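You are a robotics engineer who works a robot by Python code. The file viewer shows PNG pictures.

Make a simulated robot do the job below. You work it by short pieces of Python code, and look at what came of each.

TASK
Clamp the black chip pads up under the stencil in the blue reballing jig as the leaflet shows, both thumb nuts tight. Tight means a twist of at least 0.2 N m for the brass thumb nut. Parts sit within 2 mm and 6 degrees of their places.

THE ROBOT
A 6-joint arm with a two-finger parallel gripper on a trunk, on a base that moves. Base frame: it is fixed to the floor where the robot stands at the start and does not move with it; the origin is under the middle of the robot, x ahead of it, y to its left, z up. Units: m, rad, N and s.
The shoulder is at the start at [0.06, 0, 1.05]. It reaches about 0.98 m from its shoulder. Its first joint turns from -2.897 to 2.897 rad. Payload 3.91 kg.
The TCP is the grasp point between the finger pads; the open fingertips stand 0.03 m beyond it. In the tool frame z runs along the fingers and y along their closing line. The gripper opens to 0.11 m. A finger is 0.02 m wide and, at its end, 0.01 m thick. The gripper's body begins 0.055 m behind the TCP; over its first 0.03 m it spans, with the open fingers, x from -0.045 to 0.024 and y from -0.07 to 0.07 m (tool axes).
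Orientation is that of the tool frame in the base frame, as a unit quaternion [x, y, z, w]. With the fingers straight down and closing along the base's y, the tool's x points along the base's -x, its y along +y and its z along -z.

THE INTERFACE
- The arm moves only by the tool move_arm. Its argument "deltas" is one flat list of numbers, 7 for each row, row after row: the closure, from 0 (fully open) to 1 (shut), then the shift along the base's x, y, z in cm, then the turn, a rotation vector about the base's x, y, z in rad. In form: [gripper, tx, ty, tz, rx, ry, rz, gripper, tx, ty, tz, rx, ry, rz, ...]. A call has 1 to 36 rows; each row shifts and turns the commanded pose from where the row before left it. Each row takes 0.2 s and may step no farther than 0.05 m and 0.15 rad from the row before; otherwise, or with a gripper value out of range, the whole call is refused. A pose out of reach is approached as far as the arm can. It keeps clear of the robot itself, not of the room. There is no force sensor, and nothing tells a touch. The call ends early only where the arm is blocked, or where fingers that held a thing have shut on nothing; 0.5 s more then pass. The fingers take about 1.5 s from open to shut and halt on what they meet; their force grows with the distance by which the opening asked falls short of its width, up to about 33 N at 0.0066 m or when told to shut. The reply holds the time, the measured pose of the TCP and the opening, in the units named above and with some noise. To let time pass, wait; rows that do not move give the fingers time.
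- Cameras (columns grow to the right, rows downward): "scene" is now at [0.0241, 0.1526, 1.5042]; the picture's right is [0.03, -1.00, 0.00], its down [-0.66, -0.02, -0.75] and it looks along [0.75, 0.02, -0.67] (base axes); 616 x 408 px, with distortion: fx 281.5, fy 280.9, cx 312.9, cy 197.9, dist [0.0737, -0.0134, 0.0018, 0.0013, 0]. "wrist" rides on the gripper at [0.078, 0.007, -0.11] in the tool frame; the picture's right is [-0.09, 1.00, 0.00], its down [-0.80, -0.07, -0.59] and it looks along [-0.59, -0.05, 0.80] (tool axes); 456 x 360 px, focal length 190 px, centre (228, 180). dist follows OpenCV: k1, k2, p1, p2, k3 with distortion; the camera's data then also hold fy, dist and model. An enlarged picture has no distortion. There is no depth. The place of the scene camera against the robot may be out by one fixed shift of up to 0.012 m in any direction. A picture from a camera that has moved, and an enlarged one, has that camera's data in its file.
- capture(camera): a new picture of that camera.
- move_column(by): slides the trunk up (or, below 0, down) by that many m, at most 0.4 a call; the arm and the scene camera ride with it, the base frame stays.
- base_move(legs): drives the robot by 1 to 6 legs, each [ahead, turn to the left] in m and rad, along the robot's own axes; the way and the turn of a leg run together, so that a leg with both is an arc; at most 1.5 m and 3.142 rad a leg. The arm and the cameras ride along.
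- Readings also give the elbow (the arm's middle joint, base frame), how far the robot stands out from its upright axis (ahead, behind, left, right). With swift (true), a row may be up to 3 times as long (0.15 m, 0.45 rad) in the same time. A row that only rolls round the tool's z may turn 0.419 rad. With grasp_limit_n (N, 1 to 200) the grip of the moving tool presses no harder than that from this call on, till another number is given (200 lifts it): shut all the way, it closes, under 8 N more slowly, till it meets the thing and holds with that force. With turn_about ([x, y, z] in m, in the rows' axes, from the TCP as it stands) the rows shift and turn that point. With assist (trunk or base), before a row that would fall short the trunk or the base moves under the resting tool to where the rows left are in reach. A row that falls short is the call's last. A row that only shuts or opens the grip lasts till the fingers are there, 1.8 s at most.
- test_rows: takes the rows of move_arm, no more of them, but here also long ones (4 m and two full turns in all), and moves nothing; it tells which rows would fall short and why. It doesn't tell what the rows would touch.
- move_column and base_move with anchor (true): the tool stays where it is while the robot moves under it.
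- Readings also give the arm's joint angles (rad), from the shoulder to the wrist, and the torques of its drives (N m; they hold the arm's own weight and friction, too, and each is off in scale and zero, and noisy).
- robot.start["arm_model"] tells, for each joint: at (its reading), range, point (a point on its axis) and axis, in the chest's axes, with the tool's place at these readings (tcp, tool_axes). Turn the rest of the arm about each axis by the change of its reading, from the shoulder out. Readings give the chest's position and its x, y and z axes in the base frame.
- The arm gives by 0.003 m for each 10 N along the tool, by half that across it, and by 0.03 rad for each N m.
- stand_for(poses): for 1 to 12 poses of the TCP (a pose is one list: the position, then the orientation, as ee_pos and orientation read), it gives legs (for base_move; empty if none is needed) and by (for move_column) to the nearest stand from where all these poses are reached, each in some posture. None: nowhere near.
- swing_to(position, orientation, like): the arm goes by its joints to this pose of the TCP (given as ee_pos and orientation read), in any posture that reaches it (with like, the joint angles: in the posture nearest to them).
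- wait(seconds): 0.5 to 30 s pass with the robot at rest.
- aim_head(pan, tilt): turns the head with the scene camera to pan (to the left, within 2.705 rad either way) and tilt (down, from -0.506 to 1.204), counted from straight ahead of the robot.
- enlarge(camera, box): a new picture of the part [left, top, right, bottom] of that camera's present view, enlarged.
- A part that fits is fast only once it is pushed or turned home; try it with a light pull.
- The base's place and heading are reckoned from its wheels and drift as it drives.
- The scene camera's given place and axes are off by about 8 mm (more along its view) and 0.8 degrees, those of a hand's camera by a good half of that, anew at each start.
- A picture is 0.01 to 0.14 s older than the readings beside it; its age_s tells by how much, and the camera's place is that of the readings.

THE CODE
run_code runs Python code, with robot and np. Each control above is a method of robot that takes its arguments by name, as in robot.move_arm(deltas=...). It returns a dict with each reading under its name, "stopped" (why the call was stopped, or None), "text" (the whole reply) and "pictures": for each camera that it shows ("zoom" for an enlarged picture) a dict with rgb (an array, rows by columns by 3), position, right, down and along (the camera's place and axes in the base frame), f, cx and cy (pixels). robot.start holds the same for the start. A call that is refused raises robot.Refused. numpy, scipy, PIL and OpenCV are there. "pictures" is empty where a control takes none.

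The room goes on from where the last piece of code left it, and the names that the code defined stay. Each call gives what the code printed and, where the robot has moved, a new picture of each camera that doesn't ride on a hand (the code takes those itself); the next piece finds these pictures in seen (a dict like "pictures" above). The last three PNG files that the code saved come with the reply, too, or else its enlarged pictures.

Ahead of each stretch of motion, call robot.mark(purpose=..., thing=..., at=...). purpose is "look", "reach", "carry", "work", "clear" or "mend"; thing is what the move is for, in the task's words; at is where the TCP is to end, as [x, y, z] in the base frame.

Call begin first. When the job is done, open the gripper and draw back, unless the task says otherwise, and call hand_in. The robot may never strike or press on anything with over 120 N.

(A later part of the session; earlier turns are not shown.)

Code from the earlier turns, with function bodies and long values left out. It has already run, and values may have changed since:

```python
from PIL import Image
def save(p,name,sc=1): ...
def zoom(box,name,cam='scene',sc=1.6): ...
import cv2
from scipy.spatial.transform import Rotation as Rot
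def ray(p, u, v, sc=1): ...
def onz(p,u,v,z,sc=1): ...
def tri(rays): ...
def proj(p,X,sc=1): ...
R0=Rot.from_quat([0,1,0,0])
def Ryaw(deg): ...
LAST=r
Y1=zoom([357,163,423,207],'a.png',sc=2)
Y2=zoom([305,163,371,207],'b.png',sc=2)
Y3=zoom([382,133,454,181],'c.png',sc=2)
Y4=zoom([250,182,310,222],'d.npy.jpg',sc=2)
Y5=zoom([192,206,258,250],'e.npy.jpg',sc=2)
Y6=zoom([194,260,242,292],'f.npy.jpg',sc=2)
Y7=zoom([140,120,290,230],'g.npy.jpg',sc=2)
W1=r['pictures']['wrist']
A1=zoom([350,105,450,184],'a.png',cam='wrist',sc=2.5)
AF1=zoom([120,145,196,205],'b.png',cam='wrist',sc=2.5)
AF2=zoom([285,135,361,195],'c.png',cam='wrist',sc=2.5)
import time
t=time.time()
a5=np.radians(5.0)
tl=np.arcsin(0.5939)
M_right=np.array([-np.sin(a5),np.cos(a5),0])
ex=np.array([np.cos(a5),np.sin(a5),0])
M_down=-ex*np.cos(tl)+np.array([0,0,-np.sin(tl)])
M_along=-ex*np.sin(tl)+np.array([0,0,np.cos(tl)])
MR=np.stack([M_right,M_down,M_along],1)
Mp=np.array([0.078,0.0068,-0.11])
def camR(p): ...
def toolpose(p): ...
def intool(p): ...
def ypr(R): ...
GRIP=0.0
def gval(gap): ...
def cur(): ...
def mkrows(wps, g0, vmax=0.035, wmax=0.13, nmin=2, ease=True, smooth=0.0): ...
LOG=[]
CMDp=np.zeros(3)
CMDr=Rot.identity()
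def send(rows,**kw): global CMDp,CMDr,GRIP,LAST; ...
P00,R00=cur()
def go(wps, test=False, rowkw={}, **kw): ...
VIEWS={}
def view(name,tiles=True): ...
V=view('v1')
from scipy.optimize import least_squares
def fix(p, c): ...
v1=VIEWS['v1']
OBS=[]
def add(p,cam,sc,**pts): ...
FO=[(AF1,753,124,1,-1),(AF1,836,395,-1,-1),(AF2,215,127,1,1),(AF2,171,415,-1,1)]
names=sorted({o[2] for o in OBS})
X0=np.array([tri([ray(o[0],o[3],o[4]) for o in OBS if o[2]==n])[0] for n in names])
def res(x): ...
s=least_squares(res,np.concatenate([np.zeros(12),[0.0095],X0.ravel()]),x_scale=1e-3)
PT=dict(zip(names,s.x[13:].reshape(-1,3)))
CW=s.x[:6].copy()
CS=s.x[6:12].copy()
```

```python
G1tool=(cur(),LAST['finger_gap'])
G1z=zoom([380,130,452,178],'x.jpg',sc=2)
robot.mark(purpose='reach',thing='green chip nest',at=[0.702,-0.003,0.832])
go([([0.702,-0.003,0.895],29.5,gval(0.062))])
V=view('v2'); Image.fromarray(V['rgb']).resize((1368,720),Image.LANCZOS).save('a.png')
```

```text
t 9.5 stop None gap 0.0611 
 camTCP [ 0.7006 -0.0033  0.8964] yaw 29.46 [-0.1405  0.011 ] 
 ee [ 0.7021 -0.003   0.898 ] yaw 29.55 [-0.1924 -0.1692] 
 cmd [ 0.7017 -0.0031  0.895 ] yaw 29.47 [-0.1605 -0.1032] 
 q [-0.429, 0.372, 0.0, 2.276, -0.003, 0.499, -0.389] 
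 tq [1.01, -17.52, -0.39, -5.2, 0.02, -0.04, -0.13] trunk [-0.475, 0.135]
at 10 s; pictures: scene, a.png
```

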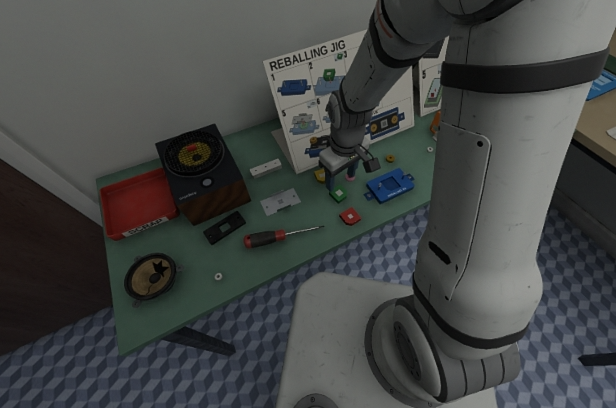

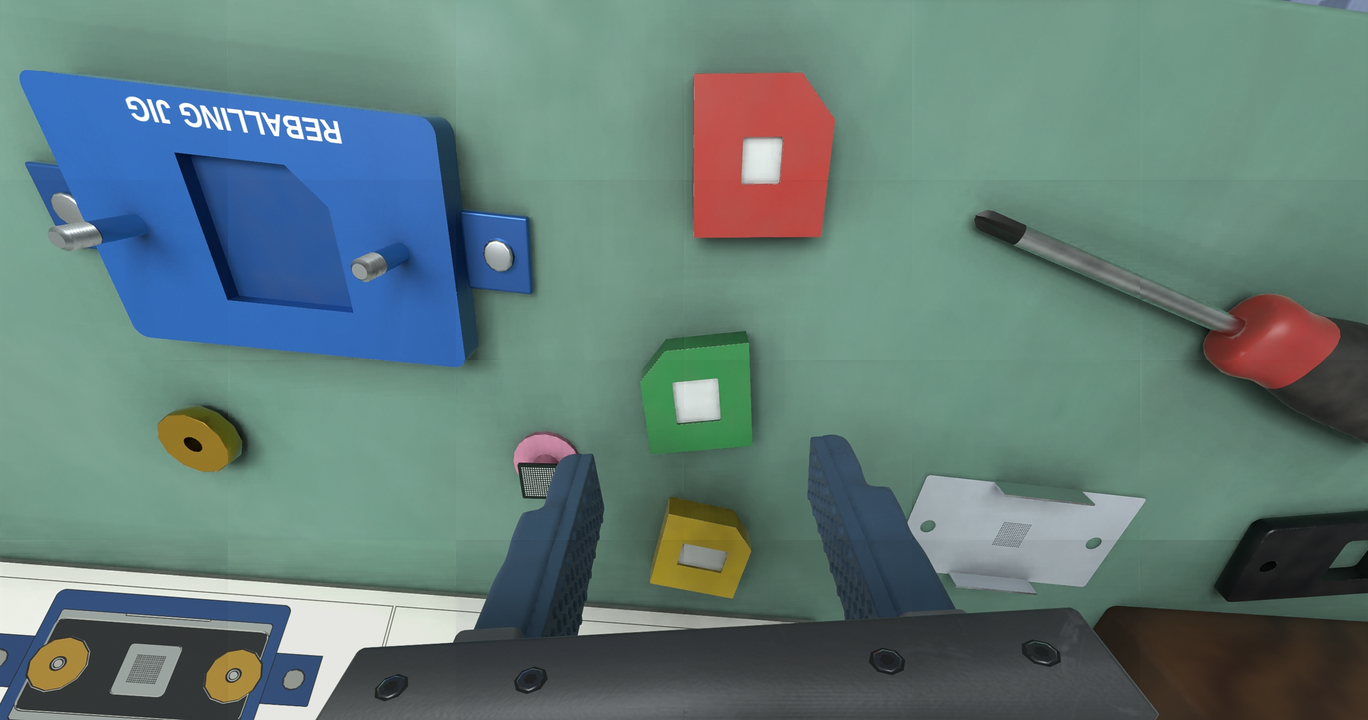

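```python
from scipy.ndimage import map_coordinates, gaussian_filter1d
P={}
def setv(pre,v):
    for i,x in enumerate(v): P[pre+str(i)]=float(x)
def getv(P,pre,n=6): return np.array([P.get(pre+str(i),0.) for i in range(n)])
def seg(a,b,n=10,m=0.1):
    a=np.array(a,float);b=np.array(b,float);t=np.linspace(m,1-m,n)[:,None]; d=(b-a)/np.linalg.norm(b-a)
    return a+(b-a)*t,np.repeat(d[None],n,0)
def circ(c,r,n=16,a0=0,a1=2*np.pi):
    t=a0+(np.arange(n)+.5)/n*(a1-a0)
    return np.array(c,float)+r*np.stack([np.cos(t),np.sin(t),0*t],1),np.stack([-np.sin(t),np.cos(t),0*t],1)
def sil(c,r,z0,z1,cam,sgn,n=6):
    d=np.array(cam[:2])-np.array(c[:2]);D=np.linalg.norm(d);a=np.arctan2(d[1],d[0])+sgn*np.arccos(min(r/D,1))
    x,y=c[0]+r*np.cos(a),c[1]+r*np.sin(a); return seg((x,y,z0),(x,y,z1),n,0)
def frame_of(P,o):
    z=P[ZOF[o]]+P.get(o+'.dz',0) if o in ZOF else P[o+'.z']
    R=(Rot.from_rotvec([P.get(o+'.rx',0),P.get(o+'.ry',0),0])*Rot.from_euler('z',P.get(o+'.a',0))).as_matrix()
    return np.array([P[o+'.x'],P[o+'.y'],z]),R
def poly(pts,z,pre,n=10,m=0.1):
    return {pre+str(i):seg(list(pts[i])+[z],list(pts[(i+1)%len(pts)])+[z],n,m) for i in range(len(pts))}
def rect(a,b): return [(a,-b),(a,b),(-a,b),(-a,-b)]
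def cham(h,c): return [(h,-h),(h,h),(-h+c,h),(-h,h-c),(-h,-h)]
def m_jig(P,cam):
    E=poly(rect(P['jb'],P['ja']),0,'o',14,0.08); E.update(poly(cham(P['jp'],P['jc']),0,'p'))
    for n,s in (('L',1),('R',-1)):
        c=(0,s*P['ps'])
        for k in (1,-1): E['pin%s%d'%(n,k)]=sil(c,P['pr'],P['ph']-0.010,P['ph']-0.003,cam,k)
        E['top'+n]=circ((0,s*P['ps'],P['ph']),P['ptr'],12)
        E['tab'+n]=seg((-0.01,s*P['jt'],P['jtz']),(0.01,s*P['jt'],P['jtz']),6)
    return E
def m_nest(P,cam): return poly(cham(P['nh'],P['nc']),0,'o')
def m_nut(P,cam):
    E={'h':circ((0,0,0),P['nutr'],20)}
    t=(np.arange(12)+.5)*np.pi/6; E.update(poly(np.stack([np.cos(t),np.sin(t)],1)*P['nutR'],0,'o',3,0.25)); return E
def m_sp(P,cam): return {'h':circ((0,0,0),P['spr'],20),'o':circ((0,0,0),P['spR'],28)}
def m_st(P,cam):
    a,b=P['stb'],P['sta']
    E={'hL':circ((0,P['ps'],0),P['str']),'hR':circ((0,-P['ps'],0),P['str']),'eL':seg((-a,b,0),(a,b,0)),'eR':seg((-a,-b,0),(a,-b,0))}
    for i,(s,t) in enumerate([(1,1),(1,-1),(-1,1),(-1,-1)]): E['s%d'%i]=seg((s*a,t*0.033,0),(s*a,t*(b-0.002),0),6)
    return E
def m_fr(P,cam):
    E=poly(rect(P['frb'],P['fra']),0,'o',12,0.12); E.update(poly(rect(P['frw'],P['frw']),0,'w',6,0.2))
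    E.update({'hL':circ((0,P['ps'],0),P['frr']),'hR':circ((0,-P['ps'],0),P['frr'])}); return E
def m_chip(P,cam): return poly(rect(P['ch'],P['ch']),0,'o',8,0.12)
MODEL=dict(jig=m_jig,green=m_nest,red=m_nest,yellow=m_nest,n1=m_nut,n2=m_nut,s1=m_sp,s2=m_sp,st=m_st,fr=m_fr,chip=m_chip)
ZOF=dict(green='nz',red='nz',yellow='nz',n1='nutz',n2='nutz',s1='spz',s2='spz')
PICS={}  # name -> (picture, cam, view key)
def truecam(P,name):
    p,cam,key=PICS[name]
    if cam=='s': return fix(fix(p,getv(P,'cs')),getv(P,key+'#'))
    t,R=tooltrue(P,name); q=fix(intool(p),getv(P,'cw'))
    q['position']=t+R@q['position']
    for k in ('right','down','along'): q[k]=R@q[k]
    return q
def tooltrue(P,name):
    p,cam,key=PICS[name]
    if 'tp' not in p: p['tp']=toolpose(p)
    t,R=p['tp']; c=getv(P,key+'#'); return t+c[:3],Rot.from_rotvec(c[3:]).as_matrix()@R
def edges(P,o,c):
    t,R=frame_of(P,o); E=MODEL[o](P,R.T@(c['position']-t))
    return {k:(X@R.T+t,T@R.T) for k,(X,T) in E.items()}
def fingermask(name,gap,c=None,tool=None):
    c=c or truecam(P,name); t,R=tool or tooltrue(P,name); m=np.zeros(c['rgb'].shape[:2],np.uint8)
    boxes=[((-.0105,.0105),(s*(gap/2-0.0003),s*(gap/2+w)),zz) for s in (1,-1) for w,zz in ((0.011,(0.0305,0.0)),(0.021,(0.009,-0.055)))]+[((-0.045,0.026),(-0.075,0.075),(-0.054,-0.07))]
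    for bx,by,bz in boxes:
        X=np.array([[x,y,z] for x in bx for y in by for z in bz])@R.T+t
        cv2.fillConvexPoly(m,cv2.convexHull(np.round(proj(c,X)).astype(np.int32)),1)
    return cv2.dilate(m,np.ones((5,5),np.uint8))
MEAS={}; USE={}
def measure(name,o,rng=5,thr=1.5):
    c=truecam(P,name); img=c['rgb']; H,W=img.shape[:2]; out={}; sel=USE[(name,o)]
    for k,(X,T) in edges(P,o,c).items():
        if sel and not any(k.startswith(s) for s in sel.split()): continue
        uv=proj(c,X); t=proj(c,X+T*1e-4)-uv; t/=np.linalg.norm(t,axis=1)[:,None]; n=np.stack([-t[:,1],t[:,0]],1)
        s=np.arange(-rng-2,rng+2.01,0.25); tw=np.arange(-1,1.1,1) if k[0] in 'ht' or (k=='o') else np.arange(-3,3.1,1)
        g=uv[:,None,None,:]+s[None,:,None,None]*n[:,None,None,:]+tw[None,None,:,None]*t[:,None,None,:]
        pr=np.stack([map_coordinates(img[...,ch],[g[...,1]-.5,g[...,0]-.5],order=1,output=np.float32,mode='nearest').mean(2) for ch in range(3)],-1)
        gr=np.linalg.norm(gaussian_filter1d(pr,3,axis=1,order=1),axis=-1)*4
        idx=[];m=[]
        for i in range(len(uv)):
            u,v=uv[i]
            if not(rng+3<u<W-rng-3 and rng+3<v<H-rng-3): continue
            if c.get('mask') is not None and c['mask'][int(v),int(u)]: continue
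            gg=gr[i]; pk=[j for j in range(8,len(s)-8) if gg[j]>=gg[j-1] and gg[j]>gg[j+1] and gg[j]>thr]
            if not pk: continue
            j=max(pk,key=lambda j:gg[j]*np.exp(-0.5*(s[j]/rng)**2))
            d=s[j]+0.25*0.5*(gg[j-1]-gg[j+1])/(gg[j-1]-2*gg[j]+gg[j+1]); idx.append(i); m.append(uv[i]+d*n[i])
        if idx: out[k]=(np.array(idx),np.array(m),n[idx])
    MEAS[(name,o)]=out
def gres(P,key):
    name,o=key; M=MEAS[key]
    if not M: return np.zeros(0)
    c=truecam(P,name); E=edges(P,o,c)
    X=np.vstack([E[k][0][M[k][0]] for k in M]); m=np.vstack([M[k][1] for k in M]); n=np.vstack([M[k][2] for k in M])
    return ((proj(c,X)-m)*n).sum(1)
class Track(dict):
    def __init__(s,d): super().__init__(d); s.used=set()
    def __getitem__(s,k): s.used.add(k); return super().__getitem__(k)
    def get(s,k,d=None): s.used.add(k); return super().get(k,d)
def solve(free,keys,priors={},extra=[],it=6,sig=1.0,cs=0.7,quiet=False):
    for k in free: P.setdefault(k,0.)
    ix={k:i for i,k in enumerate(free)}
    fs=[((lambda P,key=key:gres(P,key)),True) for key in keys]+[(f,False) for f in extra]
    for _ in range(it):
        A=np.zeros((len(free),)*2);b=np.zeros(len(free));allr=[]
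        for f,rob in fs:
            T=Track(P); r=f(T)
            if len(r)==0: continue
            ks=[k for k in T.used if k in ix]
            if not ks: continue
            J=[]
            for k in ks:
                Q=dict(P);Q[k]+=1e-6;J.append((f(Q)-r)/1e-6)
            J=np.array(J).T; w=(1/(1+(r/cs)**2))/sig**2 if rob else np.ones(len(r)); ii=[ix[k] for k in ks]
            A[np.ix_(ii,ii)]+=J.T@(J*w[:,None]); b[ii]+=J.T@(w*r)
            if rob: allr.append(r)
        for k,(m,sg) in priors.items():
            if k in ix: A[ix[k],ix[k]]+=1/sg**2; b[ix[k]]+=(P[k]-m)/sg**2
        A+=np.eye(len(free))*1e2
        dx=-np.linalg.solve(A,b)
        for k in free: P[k]+=dx[ix[k]]
    sd=dict(zip(free,np.sqrt(np.diag(np.linalg.inv(A)))))
    if allr and not quiet: r=np.concatenate(allr); print('n',len(r),'median |r| %.2f'%np.median(abs(r)),'frac>1.5 %.2f'%np.mean(abs(r)>1.5))
    return sd
def draw(name,objs,file=None,pad=40,size=1200,dots=True,box=None,gam=1.0):
    c=truecam(P,name); pts=np.vstack([proj(c,X) for o in objs for X,T in edges(P,o,c).values()]) if objs else None; H,W=c['rgb'].shape[:2]
    if box is None: x0,y0=np.maximum(pts.min(0)-pad,0).astype(int); x1,y1=np.minimum(pts.max(0)+pad,[W,H]).astype(int)
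    else: x0,y0,x1,y1=box
    sc=size/max(x1-x0,y1-y0); im=cv2.resize(c['rgb'][y0:y1,x0:x1],None,fx=sc,fy=sc,interpolation=cv2.INTER_CUBIC)
    if gam!=1: im=(255*(im/255.)**gam).astype(np.uint8)
    if dots and objs:
        for u in pts: cv2.circle(im,tuple(np.round(((u-[x0,y0])*sc-.5)*16).astype(int)),28,(255,0,255),-1,cv2.LINE_AA,4)
        for o in objs:
            for k,(i,m,n) in MEAS.get((name,o),{}).items():
                for u in m: cv2.circle(im,tuple(np.round(((u-[x0,y0])*sc-.5)*16).astype(int)),16,(255,255,0),-1,cv2.LINE_AA,4)
    if file: Image.fromarray(im).save(file); print(file,'origin',x0,y0,'scale %.4f'%sc)
    return im
v2=VIEWS['v2']
add(v2,'w',0.5,pinLt=(360,271),pinRt=(57,238),pFR=(228,300),pNR=(174,153),pFL=(353,312),n1=(193,444),g1=(752,445),g2=(652,454),g3=(749,342),scL=(498,255))
X0=np.array([PT[n] for n in names])
s=least_squares(res,np.concatenate([CW,CS,[0.0095],X0.ravel()]),x_scale=1e-3)
print(s.x[:6],s.x[6:12],s.x[12],np.sqrt(np.mean(s.fun**2)))
PT=dict(zip(names,s.x[13:].reshape(-1,3)));CW=s.x[:6].copy();CS=s.x[6:12].copy()
for n in names: print(n,PT[n])
print(np.linalg.norm(PT['pinLt']-PT['pinRt']),np.linalg.norm(PT['pFR']-PT['pFL']),np.linalg.norm(PT['g1']-PT['g2']))
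print(np.round(s.fun,1)); print('cam in tool',fix(intool(v1),CW)['position'])
G2z=zoom([305,163,371,207],'a.png',sc=2); save(G1z,'b.png',2)
print(G2z['position'],G1z['position'],Y1['position'],G2z['along'],G1z['along'],Y1['along'])
```

```text
[-0.0055 -0.002  -0.0081 -0.0067 -0.     -0.0038] [ 0.002   0.0243  0.0105 -0.0167 -0.0136 -0.0043] 0.009446223482849467 0.5247270169712732
g1 [0.7087 0.0234 0.8119]
g2 [ 0.7284 -0.0107  0.8122]
g3 [0.6742 0.0033 0.8118]
n1 [ 0.8011 -0.1761  0.8098]
n2 [ 0.7587 -0.3181  0.8081]
pFL [ 0.7204 -0.1224  0.8135]
pFR [ 0.7338 -0.1607  0.8129]
pNR [ 0.6954 -0.1737  0.8136]
pinLt [ 0.6947 -0.1106  0.8414]
pinRt [ 0.7204 -0.1857  0.8409]
s1 [ 0.8203 -0.3046  0.8031]
scL [ 0.6854 -0.0841  0.8049]
scR [ 0.7298 -0.2121  0.8032]
0.07933808334444131 0.04054284377071041 0.03929584587609451
[ 1.4  1.3 -0.8  1.1 -1.4  0.5 -1.  -0.7 -0.  -0.6 -0.  -0.4  0.   0.   0.   0.  -0.1 -0.3  0.2  0.6  0.1 -0.1  0.2 -0.3 -0.1  0.1 -1.   0.2  0.4
 -1.4  1.   0.   0.7  0.4  0.   0.1 -0.2 -0.8 -0.1  0.6  0.  -0.2  0.5  0.1  0.2  0.4 -0.4 -0.1 -0.5 -0.4 -0.2 -0.2  0.4 -0.  -0.   0.   0.1 -0.3
 -0.4  0.2  0.3  0.3 -0.1 -0.1  0.1  0.1  0.   0.  -0.  -0.6  0.1 -0.1  0.4 -0.4  0.2  0.1 -0.1  0.2 -0.2  0.5  0.1  0.1 -0.2 -0.4 -0.   0.2  0.2
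  0.   0.1 -0.2 -0.2 -0.4  0.1  0.2 -0.   0.4 -1.1 -0.4 -1.6 -0.7 -0.  -0.4  0.1  1.6  0.7 -1.1 -0.9 -0.3]
cam in tool [ 0.0848  0.0019 -0.1154]
[0.3125 0.1208 1.4793] [0.3119 0.1206 1.4794] [0.3122 0.1206 1.4794] [ 0.5357 -0.0837 -0.8403] [ 0.536  -0.0837 -0.8401] [ 0.5359 -0.0837 -0.8401]
at 10 s; pictures: a.png, b.png
```

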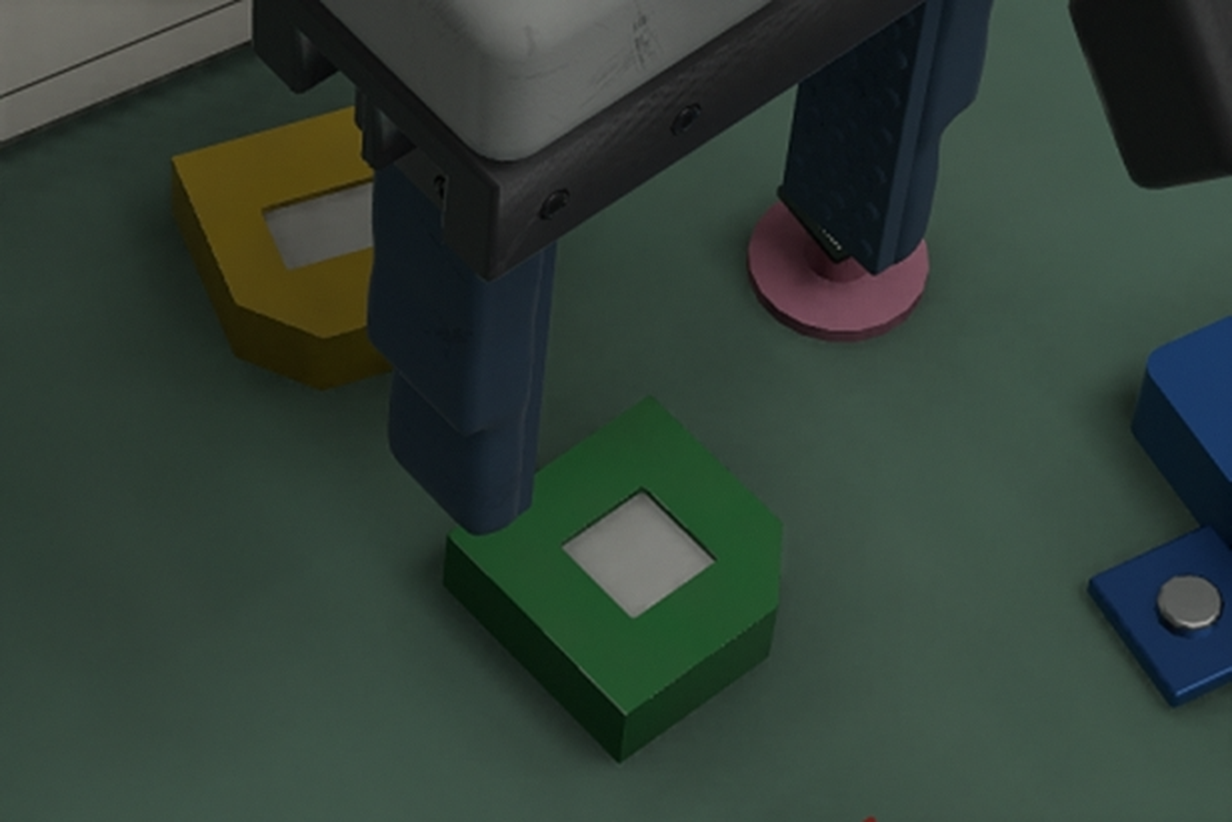

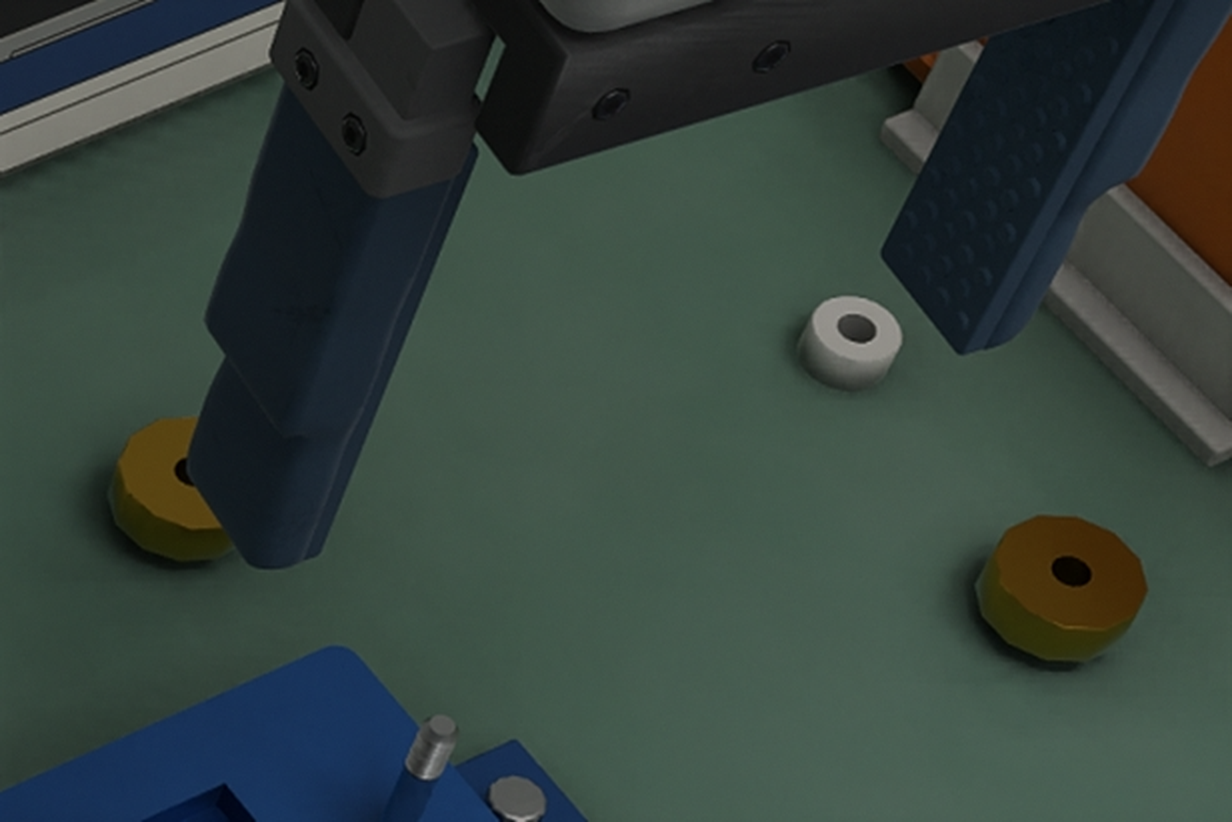

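```python
setv('cw',CW);setv('cs',CS)
def addpic(name,p,cam,key,gap=None):
    PICS[name]=(p,cam,key)
    if gap is not None: p['mask']=fingermask(name,gap)
addpic('A1',A1,'w','A',0.11);addpic('v1',v1,'w','v1',0.0949);addpic('v2',v2,'w','v2',0.0611)
for n,p in dict(Y1=Y1,Y2=Y2,Y3=Y3,Y4=Y4,Y5=Y5,Y6=Y6,Y7=Y7).items(): addpic(n,p,'s','Y')
addpic('G1z',G1z,'s','G1');addpic('G2z',G2z,'s','G2')
jc=(PT['pinLt']+PT['pinRt'])/2;d=PT['pinLt']-PT['pinRt']
P.update({'jig.x':jc[0],'jig.y':jc[1],'jig.z':0.8133,'jig.a':np.arctan2(-d[0],d[1]),'ps':0.0397,'ph':0.028,'pr':0.003,'ptr':0.002,'jp':0.0203,'jc':0.0105,'jtz':-0.012,'nz':0.812,'nh':0.0198,'nc':0.010,'nutz':0.809,'nutr':0.003,'nutR':0.0124,'spz':0.805,'spr':0.0033,'spR':0.008})
c2=truecam(P,'v2');c1=truecam(P,'v1')
def loc(o,X): t,R=frame_of(P,o); return (np.array(X)-t)@R
for u,v in [(230,92),(451,240),(300,353),(75,195)]: print(loc('jig',onz(c2,u,v,0.8133,.5)))
print(loc('jig',onz(c2,529,255,0.8013,.5)))
def initsq(o,c,a,b,z,sc):
    # a: corner (+h,+h), b: corner (-h,-h)
    A=onz(c,*a,z,sc);B=onz(c,*b,z,sc);m=(A+B)/2;d=A-B
    P.update({o+'.x':m[0],o+'.y':m[1],o+'.a':np.arctan2(d[1],d[0])-np.pi/4}); print(o,m,np.degrees(P[o+'.a']),np.linalg.norm(d)/2**.5)
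initsq('green',c2,(749,342),(652,454),0.812,.5)
print(loc('green',onz(c2,655,365,0.812,.5)))
initsq('red',c2,(822,236),(695,74),0.812,.5);print(loc('red',onz(c2,820,95,0.812,.5)))
initsq('yellow',c2,(734,598),(666,514),0.812,.5);print(loc('yellow',onz(c2,743,538,0.812,.5)))
save(Y4,'a.png',2);save(Y5,'b.png',2);save(Y6,'c.png',2)
```

```text
[-0.0358  0.0008  0.    ]
[-0.0048  0.0559  0.    ]
[ 0.0366 -0.0017  0.    ]
[-0.0058 -0.0546  0.    ]
[-0.0006  0.0772 -0.012 ]
green [ 0.7013 -0.0037  0.812 ] 120.77759928876947 0.0396595812186043
[-0.0138  0.0153  0.    ]
red [ 0.6262 -0.0182  0.812 ] 25.298946972662524 0.03976678236444528
[-0.015   0.0147  0.    ]
yellow [0.7676 0.0301 0.812 ] 12.7701673794106 0.040500876553179486
[-0.0148  0.015   0.    ]
at 10 s; pictures: a.png, b.png, c.png
```

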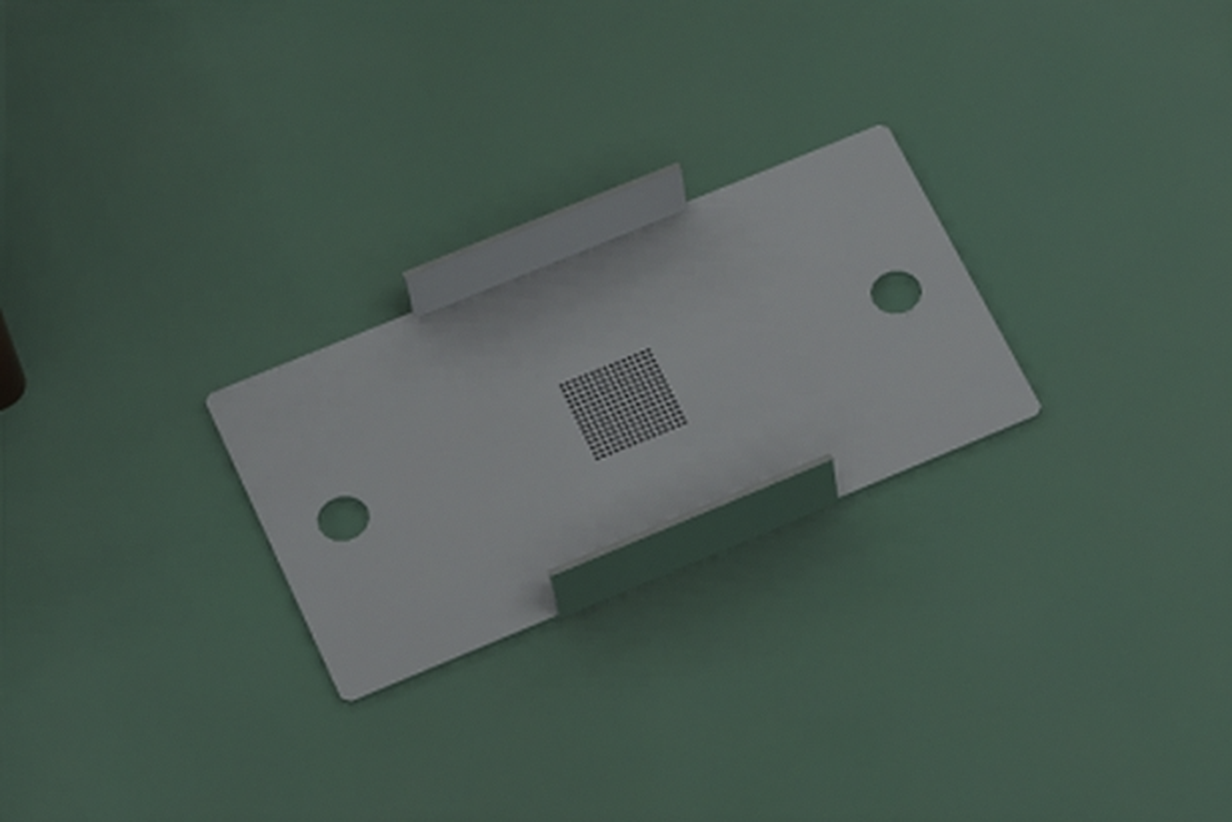

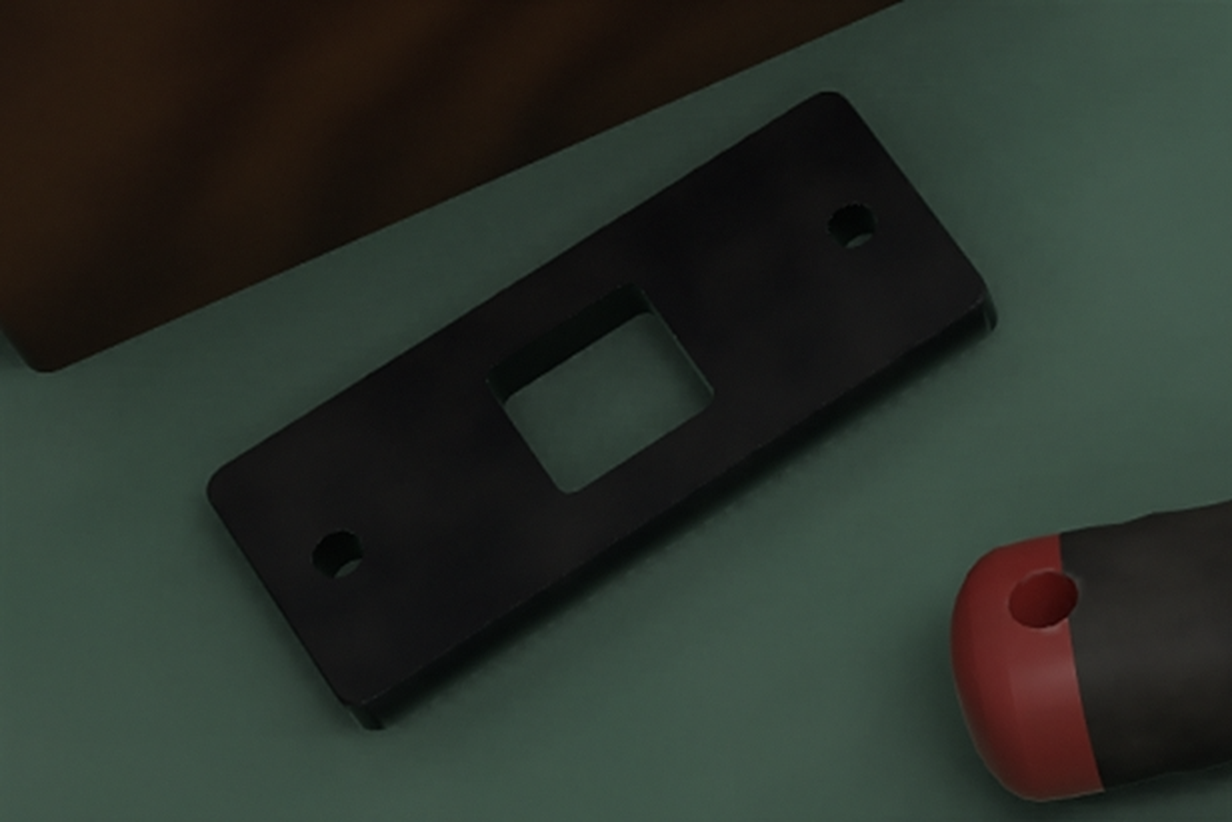

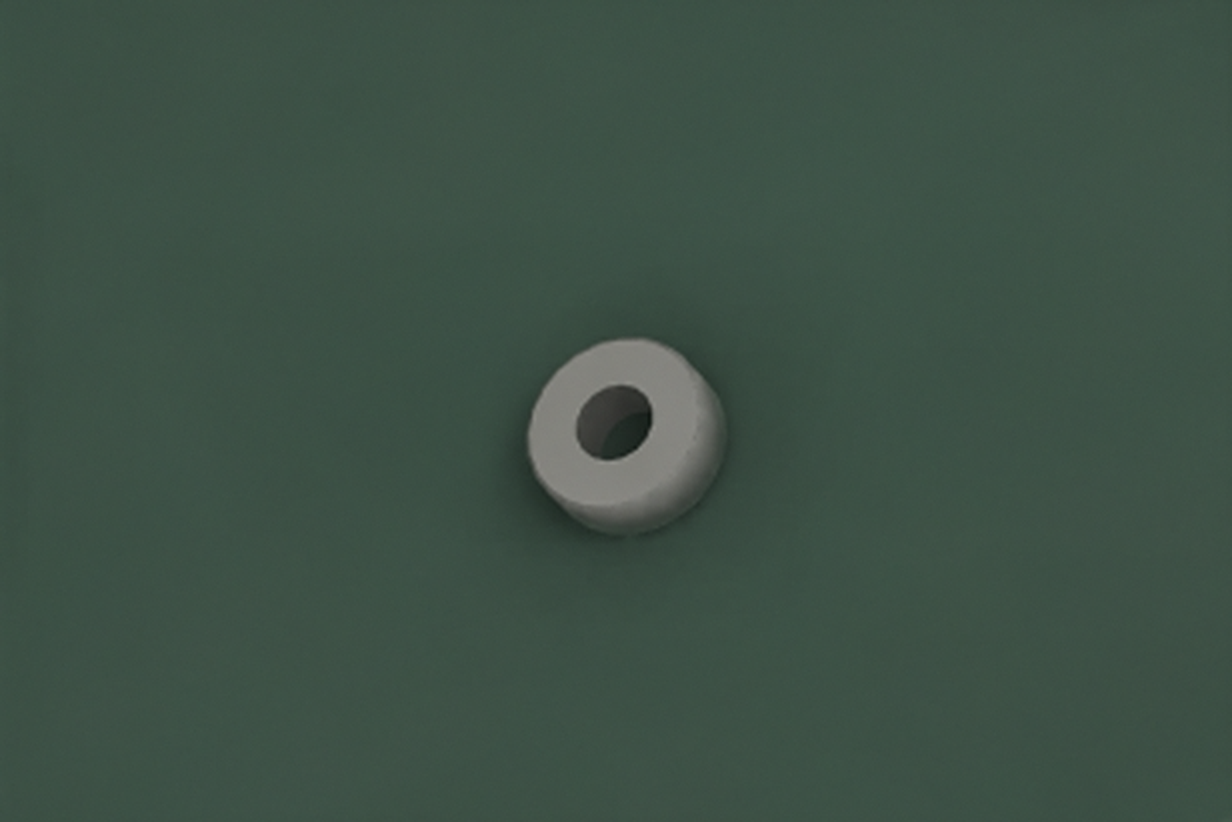

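```python
P.update({'ja':0.0552,'jb':0.0362,'jt':0.077,'st.z':0.798,'sta':0.05,'stb':0.026,'str':0.0034,'fr.z':0.805,'fra':0.05,'frb':0.021,'frw':0.012,'frr':0.0034,'ch':0.0075,'chip.z':0.812})
def init2(o,c,a,b,z,sc):
    A=onz(c,*a,z,sc);B=onz(c,*b,z,sc);m=(A+B)/2;d=A-B
    P.update({o+'.x':m[0],o+'.y':m[1],o+'.a':np.arctan2(-d[0],d[1])}); print(o,m,np.degrees(P[o+'.a']),np.linalg.norm(d))
init2('st',truecam(P,'Y4'),(343,518),(896,292),0.798,2)
for o in ('n1','n2','s1'): P[o+'.x'],P[o+'.y']=PT[o][:2]
P['n1.a']=P['n2.a']=0.
PO=[]
def pobs(name,o,f,u,v,sc):
    def fn(P):
        t,R=frame_of(P,o); return (proj(truecam(P,name),R@np.array(f(P))+t)[0]-np.array([u,v])/sc)/1.5
    PO.append(fn)
zero=lambda P:(0,0,0)
LP=dict(pinLt=('jig',lambda P:(0,P['ps'],P['ph'])),pinRt=('jig',lambda P:(0,-P['ps'],P['ph'])),pFR=('jig',lambda P:(P['jp'],-P['jp'],0)),pNR=('jig',lambda P:(-P['jp'],-P['jp'],0)),pFL=('jig',lambda P:(P['jp'],P['jp'],0)),
 g1=('green',lambda P:(P['nh'],-P['nh'],0)),g2=('green',lambda P:(-P['nh'],-P['nh'],0)),g3=('green',lambda P:(P['nh'],P['nh'],0)),n1=('n1',zero),n2=('n2',zero),s1=('s1',zero))
for p,cam,n,u,v in OBS:
    if n in LP: pobs([k for k in PICS if PICS[k][0] is p][0],*LP[n],u,v,1)
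for name,a,b,sc in [('Y4',(343,518),(896,292),2),('v1',(1290,410),(1145,433),.5),('v2',(1093,543),(927,526),.5)]:
    pobs(name,'st',lambda P:(0,P['ps'],0),*a,sc);pobs(name,'st',lambda P:(0,-P['ps'],0),*b,sc)
for name,a,b,sc in [('v1',(1049,271),(961,207),.5),('v2',(822,236),(695,74),.5)]:
    pobs(name,'red',lambda P:(P['nh'],P['nh'],0),*a,sc);pobs(name,'red',lambda P:(-P['nh'],-P['nh'],0),*b,sc)
for name,a,b,sc in [('Y2',(170,160),(504,289),2),('v2',(734,598),(666,514),.5)]:
    pobs(name,'yellow',lambda P:(P['nh'],P['nh'],0),*a,sc);pobs(name,'yellow',lambda P:(-P['nh'],-P['nh'],0),*b,sc)
P['fw']=0.0094;P['ftz']=0.03
def f_fing(P):
    out=[]
    for p,u,v,sx,sy in FO: out+=list((proj(fix(intool(p),getv(P,'cw')),[sx*P['fw'],sy*0.055,P['ftz']])[0]-np.array([u,v])/2.5)/1.0)
    return np.array(out)
SF=[('G1z','v1',0.0949,(880,256),-1,-1),('G1z','v1',0.0949,(962,355),1,-1),('G2z','v2',0.0611,(876,275),1,-1)]
def f_sf(P):
    out=[]
    for sn,wn,gap,uv,sx,sy in SF:
        t,R=tooltrue(P,wn); out+=list((proj(truecam(P,sn),t+R@np.array([sx*P['fw'],sy*gap/2,P['ftz']]))[0]-np.array(uv)/2)/1.0)
    return np.array(out)
def vfree(keys): return [k+'#'+str(i) for k in keys for i in range(6)]
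PRI={}
def vpri(k,sp=0.0004,sr=0.001):
    for i in range(6): PRI[k+'#'+str(i)]=(0,sp if i<3 else sr)
for k in ('A','v1','v2','G1','G2','Y'): vpri(k)
for i in range(6): PRI['cw%d'%i]=(0,0.006 if i<3 else 0.01);PRI['cs%d'%i]=(0,0.02 if i<3 else 0.02)
PRI['ps']=(0.04,0.00003)
CAL=['cw%d'%i for i in range(6)]+['cs%d'%i for i in range(6)]+['fw']
def of(*os,k='xya'): return [o+'.'+c for o in os for c in k]
free=CAL+vfree(['A','v1','v2','Y','G1','G2'])+of('jig','green','red','yellow','st')+of('n1','n2','s1',k='xy')+['jig.z','nz','nutz','spz','st.z','ps','ph','jp','nh']
sd=solve(free,[],PRI,PO+[f_fing,f_sf])
def show(ks,sd=None): print('  '.join('%s=%.2f'%(k,np.degrees(P[k]) if k[-2:] in('.a','rx','ry') else P[k]*1000)+('(%.2f)'%(np.degrees(sd[k]) if k[-2:] in('.a','rx','ry') else sd[k]*1000) if sd and k in sd else '') for k in ks))
show(free,sd); print(np.round(np.concatenate([f(P) for f in PO]),1),f_fing(P),f_sf(P))
init2('fr',truecam(P,'Y5'),(337,553),(853,225),P['st.z']+0.007,2);P['fr.z']=P['st.z']+0.007
P['s2.x'],P['s2.y'],_=onz(truecam(P,'Y6'),614,422,P['spz'],2)
print(tri([ray(truecam(P,'Y2'),858,148,2),ray(truecam(P,'v2'),522,497,.5),ray(truecam(P,'A1'),975,507,2.5)]))
draw('v2',['jig','n1'],'a.png');draw('v1',['jig','green','red'],'b.png');draw('Y1',['jig'],'c.png');
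```

```text
st [0.7055 0.1577 0.798 ] 17.646263472588778 0.07974935086135805
cw0=-4.92(0.27)  cw1=-1.35(0.39)  cw2=-8.07(0.23)  cw3=-3.02(2.27)  cw4=-3.28(1.44)  cw5=-2.72(1.07)  cs0=-1.91(2.98)  cs1=23.98(3.39)  cs2=8.18(1.92)  cs3=-17.86(4.75)  cs4=-9.26(4.14)  cs5=-4.37(1.73)  fw=9.44(0.08)  A#0=0.02(0.38)  A#1=0.09(0.39)  A#2=0.06(0.39)  A#3=0.28(0.96)  A#4=-0.19(0.94)  A#5=0.13(0.93)  v1#0=-0.01(0.31)  v1#1=-0.29(0.31)  v1#2=0.27(0.34)  v1#3=-0.25(0.86)  v1#4=-0.10(0.94)  v1#5=0.30(0.82)  v2#0=-0.01(0.34)  v2#1=0.20(0.34)  v2#2=-0.33(0.35)  v2#3=-0.15(0.91)  v2#4=0.10(0.96)  v2#5=-0.41(0.84)  Y#0=0.03(0.38)  Y#1=0.04(0.38)  Y#2=-0.00(0.40)  Y#3=-0.14(0.79)  Y#4=0.07(0.77)  Y#5=0.10(0.98)  G1#0=-0.05(0.38)  G1#1=-0.11(0.38)  G1#2=0.00(0.40)  G1#3=0.49(0.85)  G1#4=-0.18(0.80)  G1#5=-0.18(0.97)  G2#0=0.02(0.37)  G2#1=0.09(0.37)  G2#2=0.00(0.40)  G2#3=-0.39(0.75)  G2#4=0.09(0.75)  G2#5=0.06(0.99)  jig.x=707.66(0.46)  jig.y=-148.72(0.36)  jig.a=18.80(0.15)  green.x=701.73(0.51)  green.y=-3.57(0.43)  green.a=120.26(0.28)  red.x=625.98(0.42)  red.y=-17.72(0.41)  red.a=24.75(0.25)  yellow.x=768.17(0.73)  yellow.y=30.20(0.53)  yellow.a=12.18(0.44)  st.x=704.65(0.61)  st.y=158.48(0.80)  st.a=17.75(0.27)  n1.x=801.21(0.78)  n1.y=-177.09(0.53)  n2.x=757.63(0.81)  n2.y=-318.81(0.78)  s1.x=819.29(3.17)  s1.y=-305.59(2.13)  jig.z=812.47(0.62)  nz=810.34(0.79)  nutz=808.78(0.85)  spz=803.50(4.20)  st.z=798.22(0.95)  ps=39.99(0.03)  ph=27.65(0.27)  jp=20.31(0.08)  nh=20.04(0.09)
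[ 1.3  0.7 -0.9  1.4 -1.   0.3 -0.8 -1.3  0.  -0.5  0.  -0.2  0.1  0.1  0.   0.2  0.8 -0.4 -0.5  1.   0.7 -0.3 -0.5 -0.2  0.1 -0.2  0.9  0.3 -0.1
  0.   0.1  0.1 -0.   0.1  0.5  0.5  0.5  0.2 -0.2 -0.3 -0.8 -0.1 -0.1 -0.3 -0.3 -0.4 -0.5 -0.1  0.2  0.5 -0.1  0.1  0.1  0.1  0.1  0.2  0.8 -0.3
  0.2  1.3 -1.1 -0.9  0.8 -0.6 -0.5 -0.  -0.1  0.2  0.5 -0.2 -1.4 -0.  -0.1 -0.   0.1  0.3  0.1 -0.2  0.2  0.5 -0.2  0.  -0.4 -0.3  0.7  0.1 -0.9
 -2.5  0.4  1.8 -0.5  0.9  0.7 -0.5 -0.7  1.   0.9 -1.4 -1.1 -0.6  1.2  0.2] [ 0.1873  0.1678 -0.282  -0.164  -0.1594 -0.3514  0.2013  0.3035] [ 0.7377 -0.4359 -0.8059  0.2413  0.0351  0.1488]
fr [0.6471 0.3062 0.8052] 29.982194898895848 0.08032830281381048
(array([ 0.7675, -0.0515,  0.8144]), [np.float64(0.00038131221653019386), np.float64(0.0004645982117318579), np.float64(0.00029989456664021087)])
a.png origin 14 101 scale 1.1091
b.png origin 1107 333 scale 1.1583
c.png origin 34 13 scale 2.2599
at 10 s; pictures: a.png, b.png, c.png
```

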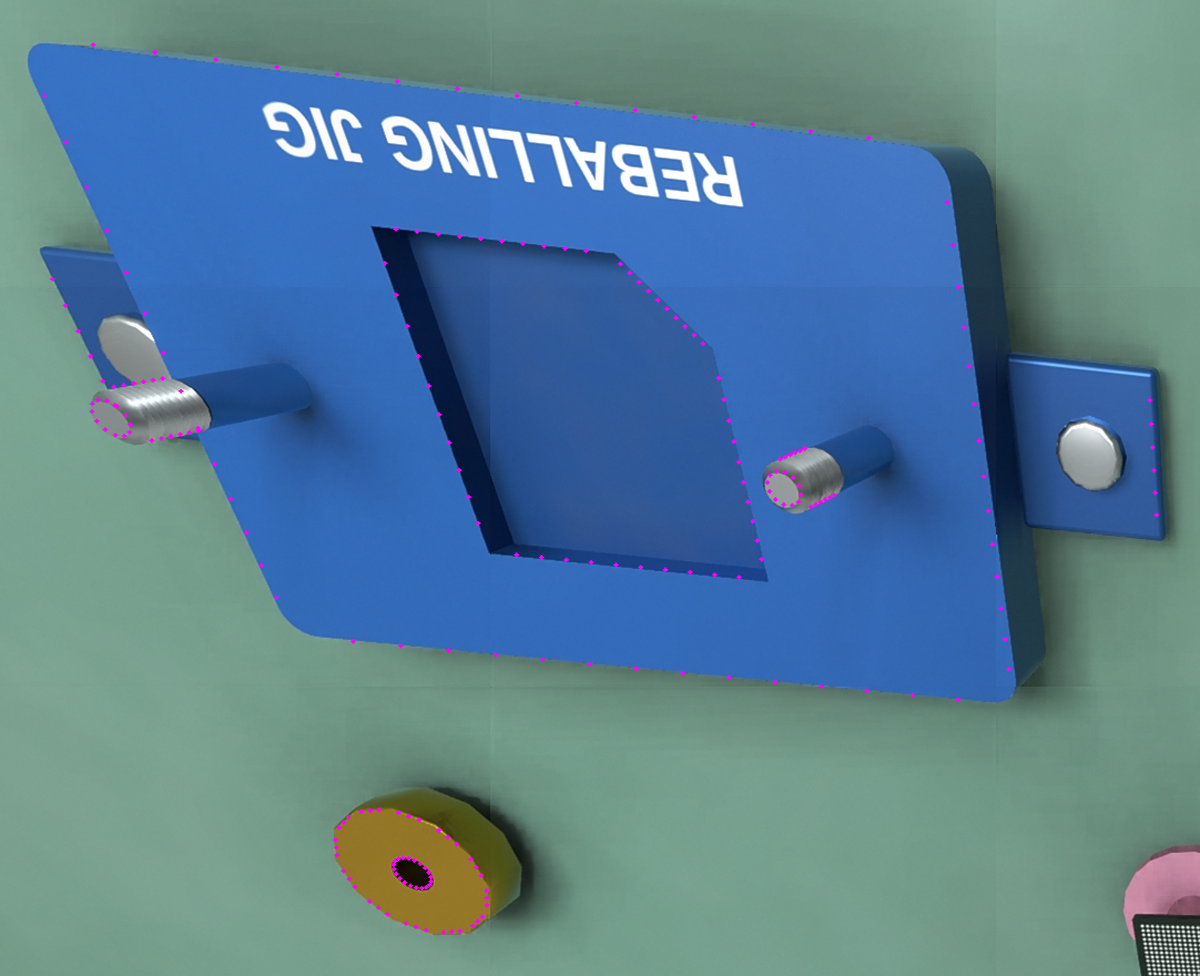

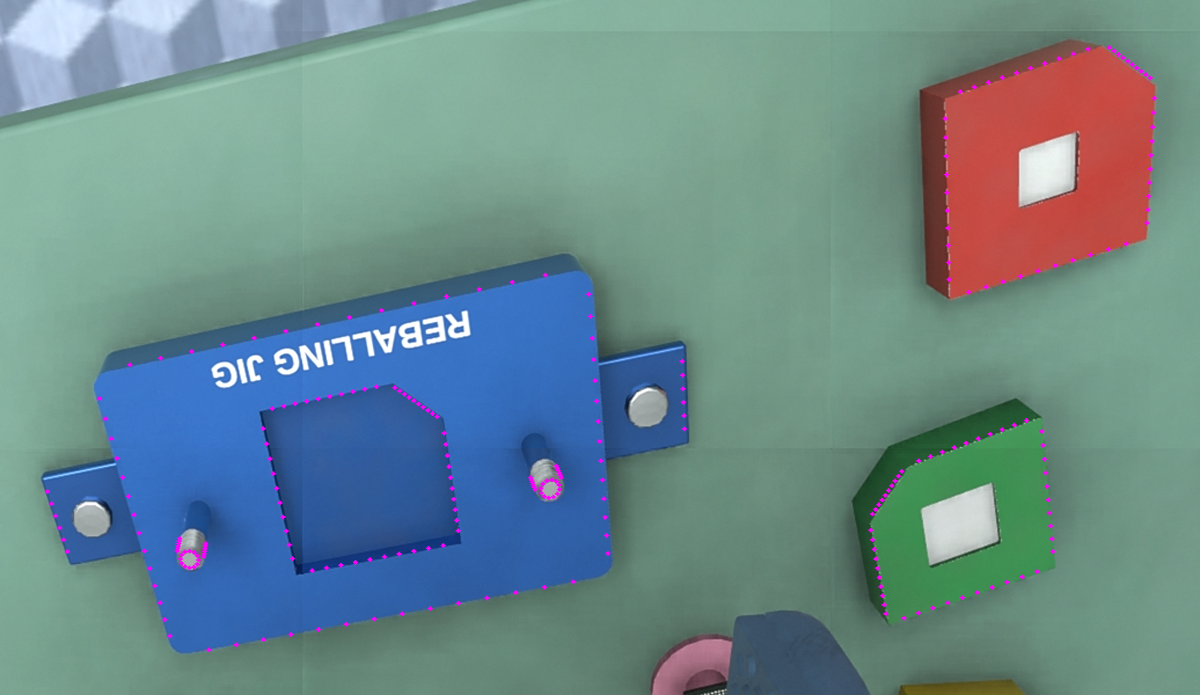

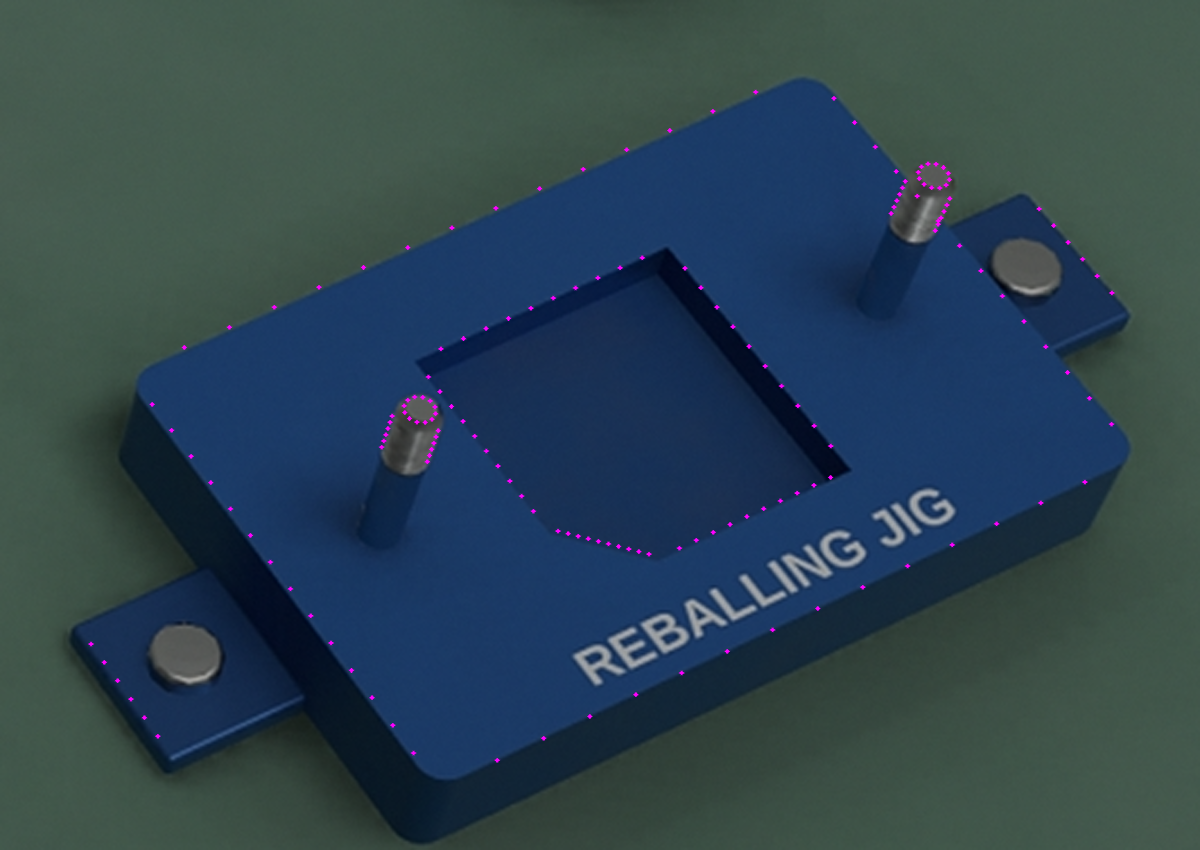

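```python
cY2=truecam(P,'Y2');A=onz(cY2,858,148,0.8135,2);B=onz(cY2,834,261,0.8135,2);m=(A+B)/2;d=A-B
P.update({'chip.x':m[0],'chip.y':m[1],'chip.z':0.8135,'chip.a':np.arctan2(d[1],d[0])+np.pi/4,'ch':np.linalg.norm(d)/8**.5,'spz':0.805})
P['s1.x'],P['s1.y'],_=onz(truecam(P,'v1'),447,504,0.805,.5)
P['s2.x'],P['s2.y'],_=onz(truecam(P,'Y6'),614,422,P['spz'],2)
J='o p top'
USE.update({('A1','jig'):J,('A1','n1'):'h',('A1','chip'):'',('Y1','jig'):J,('Y2','green'):'',('Y2','yellow'):'',('Y2','chip'):'o0 o3',('Y3','n1'):'h',('Y3','n2'):'h',('Y3','s1'):'',('Y4','st'):'',('G2z','green'):'o1 o2 o3',('G1z','n2'):'h',('G1z','s1'):''})
USE[('A1','chip')]='o0 o1'
for o in ('green','red','s1','st'): USE[('v1',o)]=''
for o in ('green','red','yellow','st'): USE[('v2',o)]=''
USE.update({('v1','jig'):J,('v2','jig'):J,('v1','n1'):'h',('v1','n2'):'h',('v2','n1'):'h',('v2','chip'):'o0 o3'})
SHAPE=['jig.z','nz','nutz','spz','st.z','ps','ph','jp','nh','ja','jb','jc','nc','pr','ptr','nutr','spr','spR','sta','stb','str','chip.z','ch']
VK=['A','v1','v2','Y','G1','G2']
OBJ=of('jig','green','red','yellow','st','chip')+of('n1','n2','s1',k='xy')
for rng in (6,4,3):
    for k in USE: measure(*k,rng=rng)
    sd=solve(CAL+vfree(VK)+OBJ+SHAPE,list(USE),PRI,[f_fing,f_sf],it=4)
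show(CAL+OBJ+SHAPE,sd)
for k in VK: print(k,getv(P,k+'#')*1000)
for k in USE: r=gres(P,k); print(k,len(r),np.round(np.median(abs(r)),2),end='; ')
draw('v2',['green'],'a.png',dots=False);draw('v2',['jig'],'b.png',dots=False);draw('Y2',['green','chip'],'c.png',dots=False,gam=0.7);
```

```text
n 1477 median |r| 0.09 frac>1.5 0.03
n 1476 median |r| 0.08 frac>1.5 0.01
n 1475 median |r| 0.08 frac>1.5 0.00
cw0=-4.56(0.18)  cw1=-1.76(0.17)  cw2=-8.28(0.19)  cw3=-5.58(0.89)  cw4=-5.22(0.94)  cw5=-4.06(0.88)  cs0=-2.92(0.91)  cs1=25.47(0.87)  cs2=7.86(0.77)  cs3=-15.85(1.19)  cs4=-7.97(1.29)  cs5=-5.28(1.34)  fw=9.45(0.08)  jig.x=707.96(0.31)  jig.y=-148.96(0.28)  jig.a=18.83(0.07)  green.x=702.16(0.34)  green.y=-3.79(0.31)  green.a=120.16(0.15)  red.x=626.45(0.32)  red.y=-18.28(0.31)  red.a=24.83(0.13)  yellow.x=768.52(0.39)  yellow.y=30.18(0.35)  yellow.a=10.82(0.21)  st.x=705.10(0.45)  st.y=158.44(0.41)  st.a=17.75(0.08)  chip.x=757.99(0.39)  chip.y=-47.39(0.33)  chip.a=22.79(0.80)  n1.x=801.43(0.38)  n1.y=-177.26(0.33)  n2.x=757.95(0.43)  n2.y=-318.98(0.36)  s1.x=820.40(1.01)  s1.y=-306.35(0.80)  jig.z=812.81(0.38)  nz=810.55(0.39)  nutz=809.79(0.42)  spz=803.98(1.23)  st.z=797.83(0.43)  ps=39.99(0.03)  ph=28.08(0.06)  jp=20.47(0.03)  nh=20.07(0.02)  ja=56.01(0.05)  jb=36.01(0.04)  jc=9.99(0.07)  nc=10.45(0.05)  pr=3.02(0.02)  ptr=2.00(0.02)  nutr=3.23(0.03)  spr=3.38(0.07)  spR=7.73(0.06)  sta=50.05(0.07)  stb=26.04(0.05)  str=3.39(0.03)  chip.z=814.09(0.60)  ch=7.99(0.22)
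A [-0.0152  0.3429  0.3361  0.8312 -1.1023  1.1069]
v1 [-0.1732 -0.5066  0.1846  0.3214 -0.3254  0.4802]
v2 [ 0.195   0.1615 -0.5126 -2.1203  0.1923 -0.9148]
Y [-0.1003  0.0525  0.0229  0.2622  0.2727 -0.1747]
G1 [ 0.0719 -0.1028 -0.0399 -0.0824 -0.3809  0.0071]
G2 [ 0.0272  0.0604  0.0204 -0.2194  0.0883  0.1544]
('A1', 'jig') 154 0.12; ('A1', 'n1') 20 0.5; ('A1', 'chip') 16 0.05; ('Y1', 'jig') 154 0.06; ('Y2', 'green') 50 0.06; ('Y2', 'yellow') 50 0.07; ('Y2', 'chip') 16 0.1; ('Y3', 'n1') 20 0.05; ('Y3', 'n2') 20 0.07; ('Y3', 's1') 48 0.12; ('Y4', 'st') 76 0.08; ('G2z', 'green') 30 0.1; ('G1z', 'n2') 20 0.13; ('G1z', 's1') 48 0.12; ('v1', 'green') 50 0.11; ('v1', 'red') 50 0.08; ('v1', 's1') 8 0.29; ('v1', 'st') 76 0.07; ('v2', 'green') 50 0.12; ('v2', 'red') 50 0.06; ('v2', 'yellow') 50 0.08; ('v2', 'st') 44 0.05; ('v1', 'jig') 154 0.07; ('v2', 'jig') 154 0.09; ('v1', 'n1') 20 0.12; ('v1', 'n2') 20 0.04; ('v2', 'n1') 20 0.08; ('v2', 'chip') 7 0.1; a.png origin 1242 647 scale 3.9735
b.png origin 10 104 scale 1.1050
c.png origin 191 36 scale 3.3613
at 10 s; pictures: a.png, b.png, c.png
```

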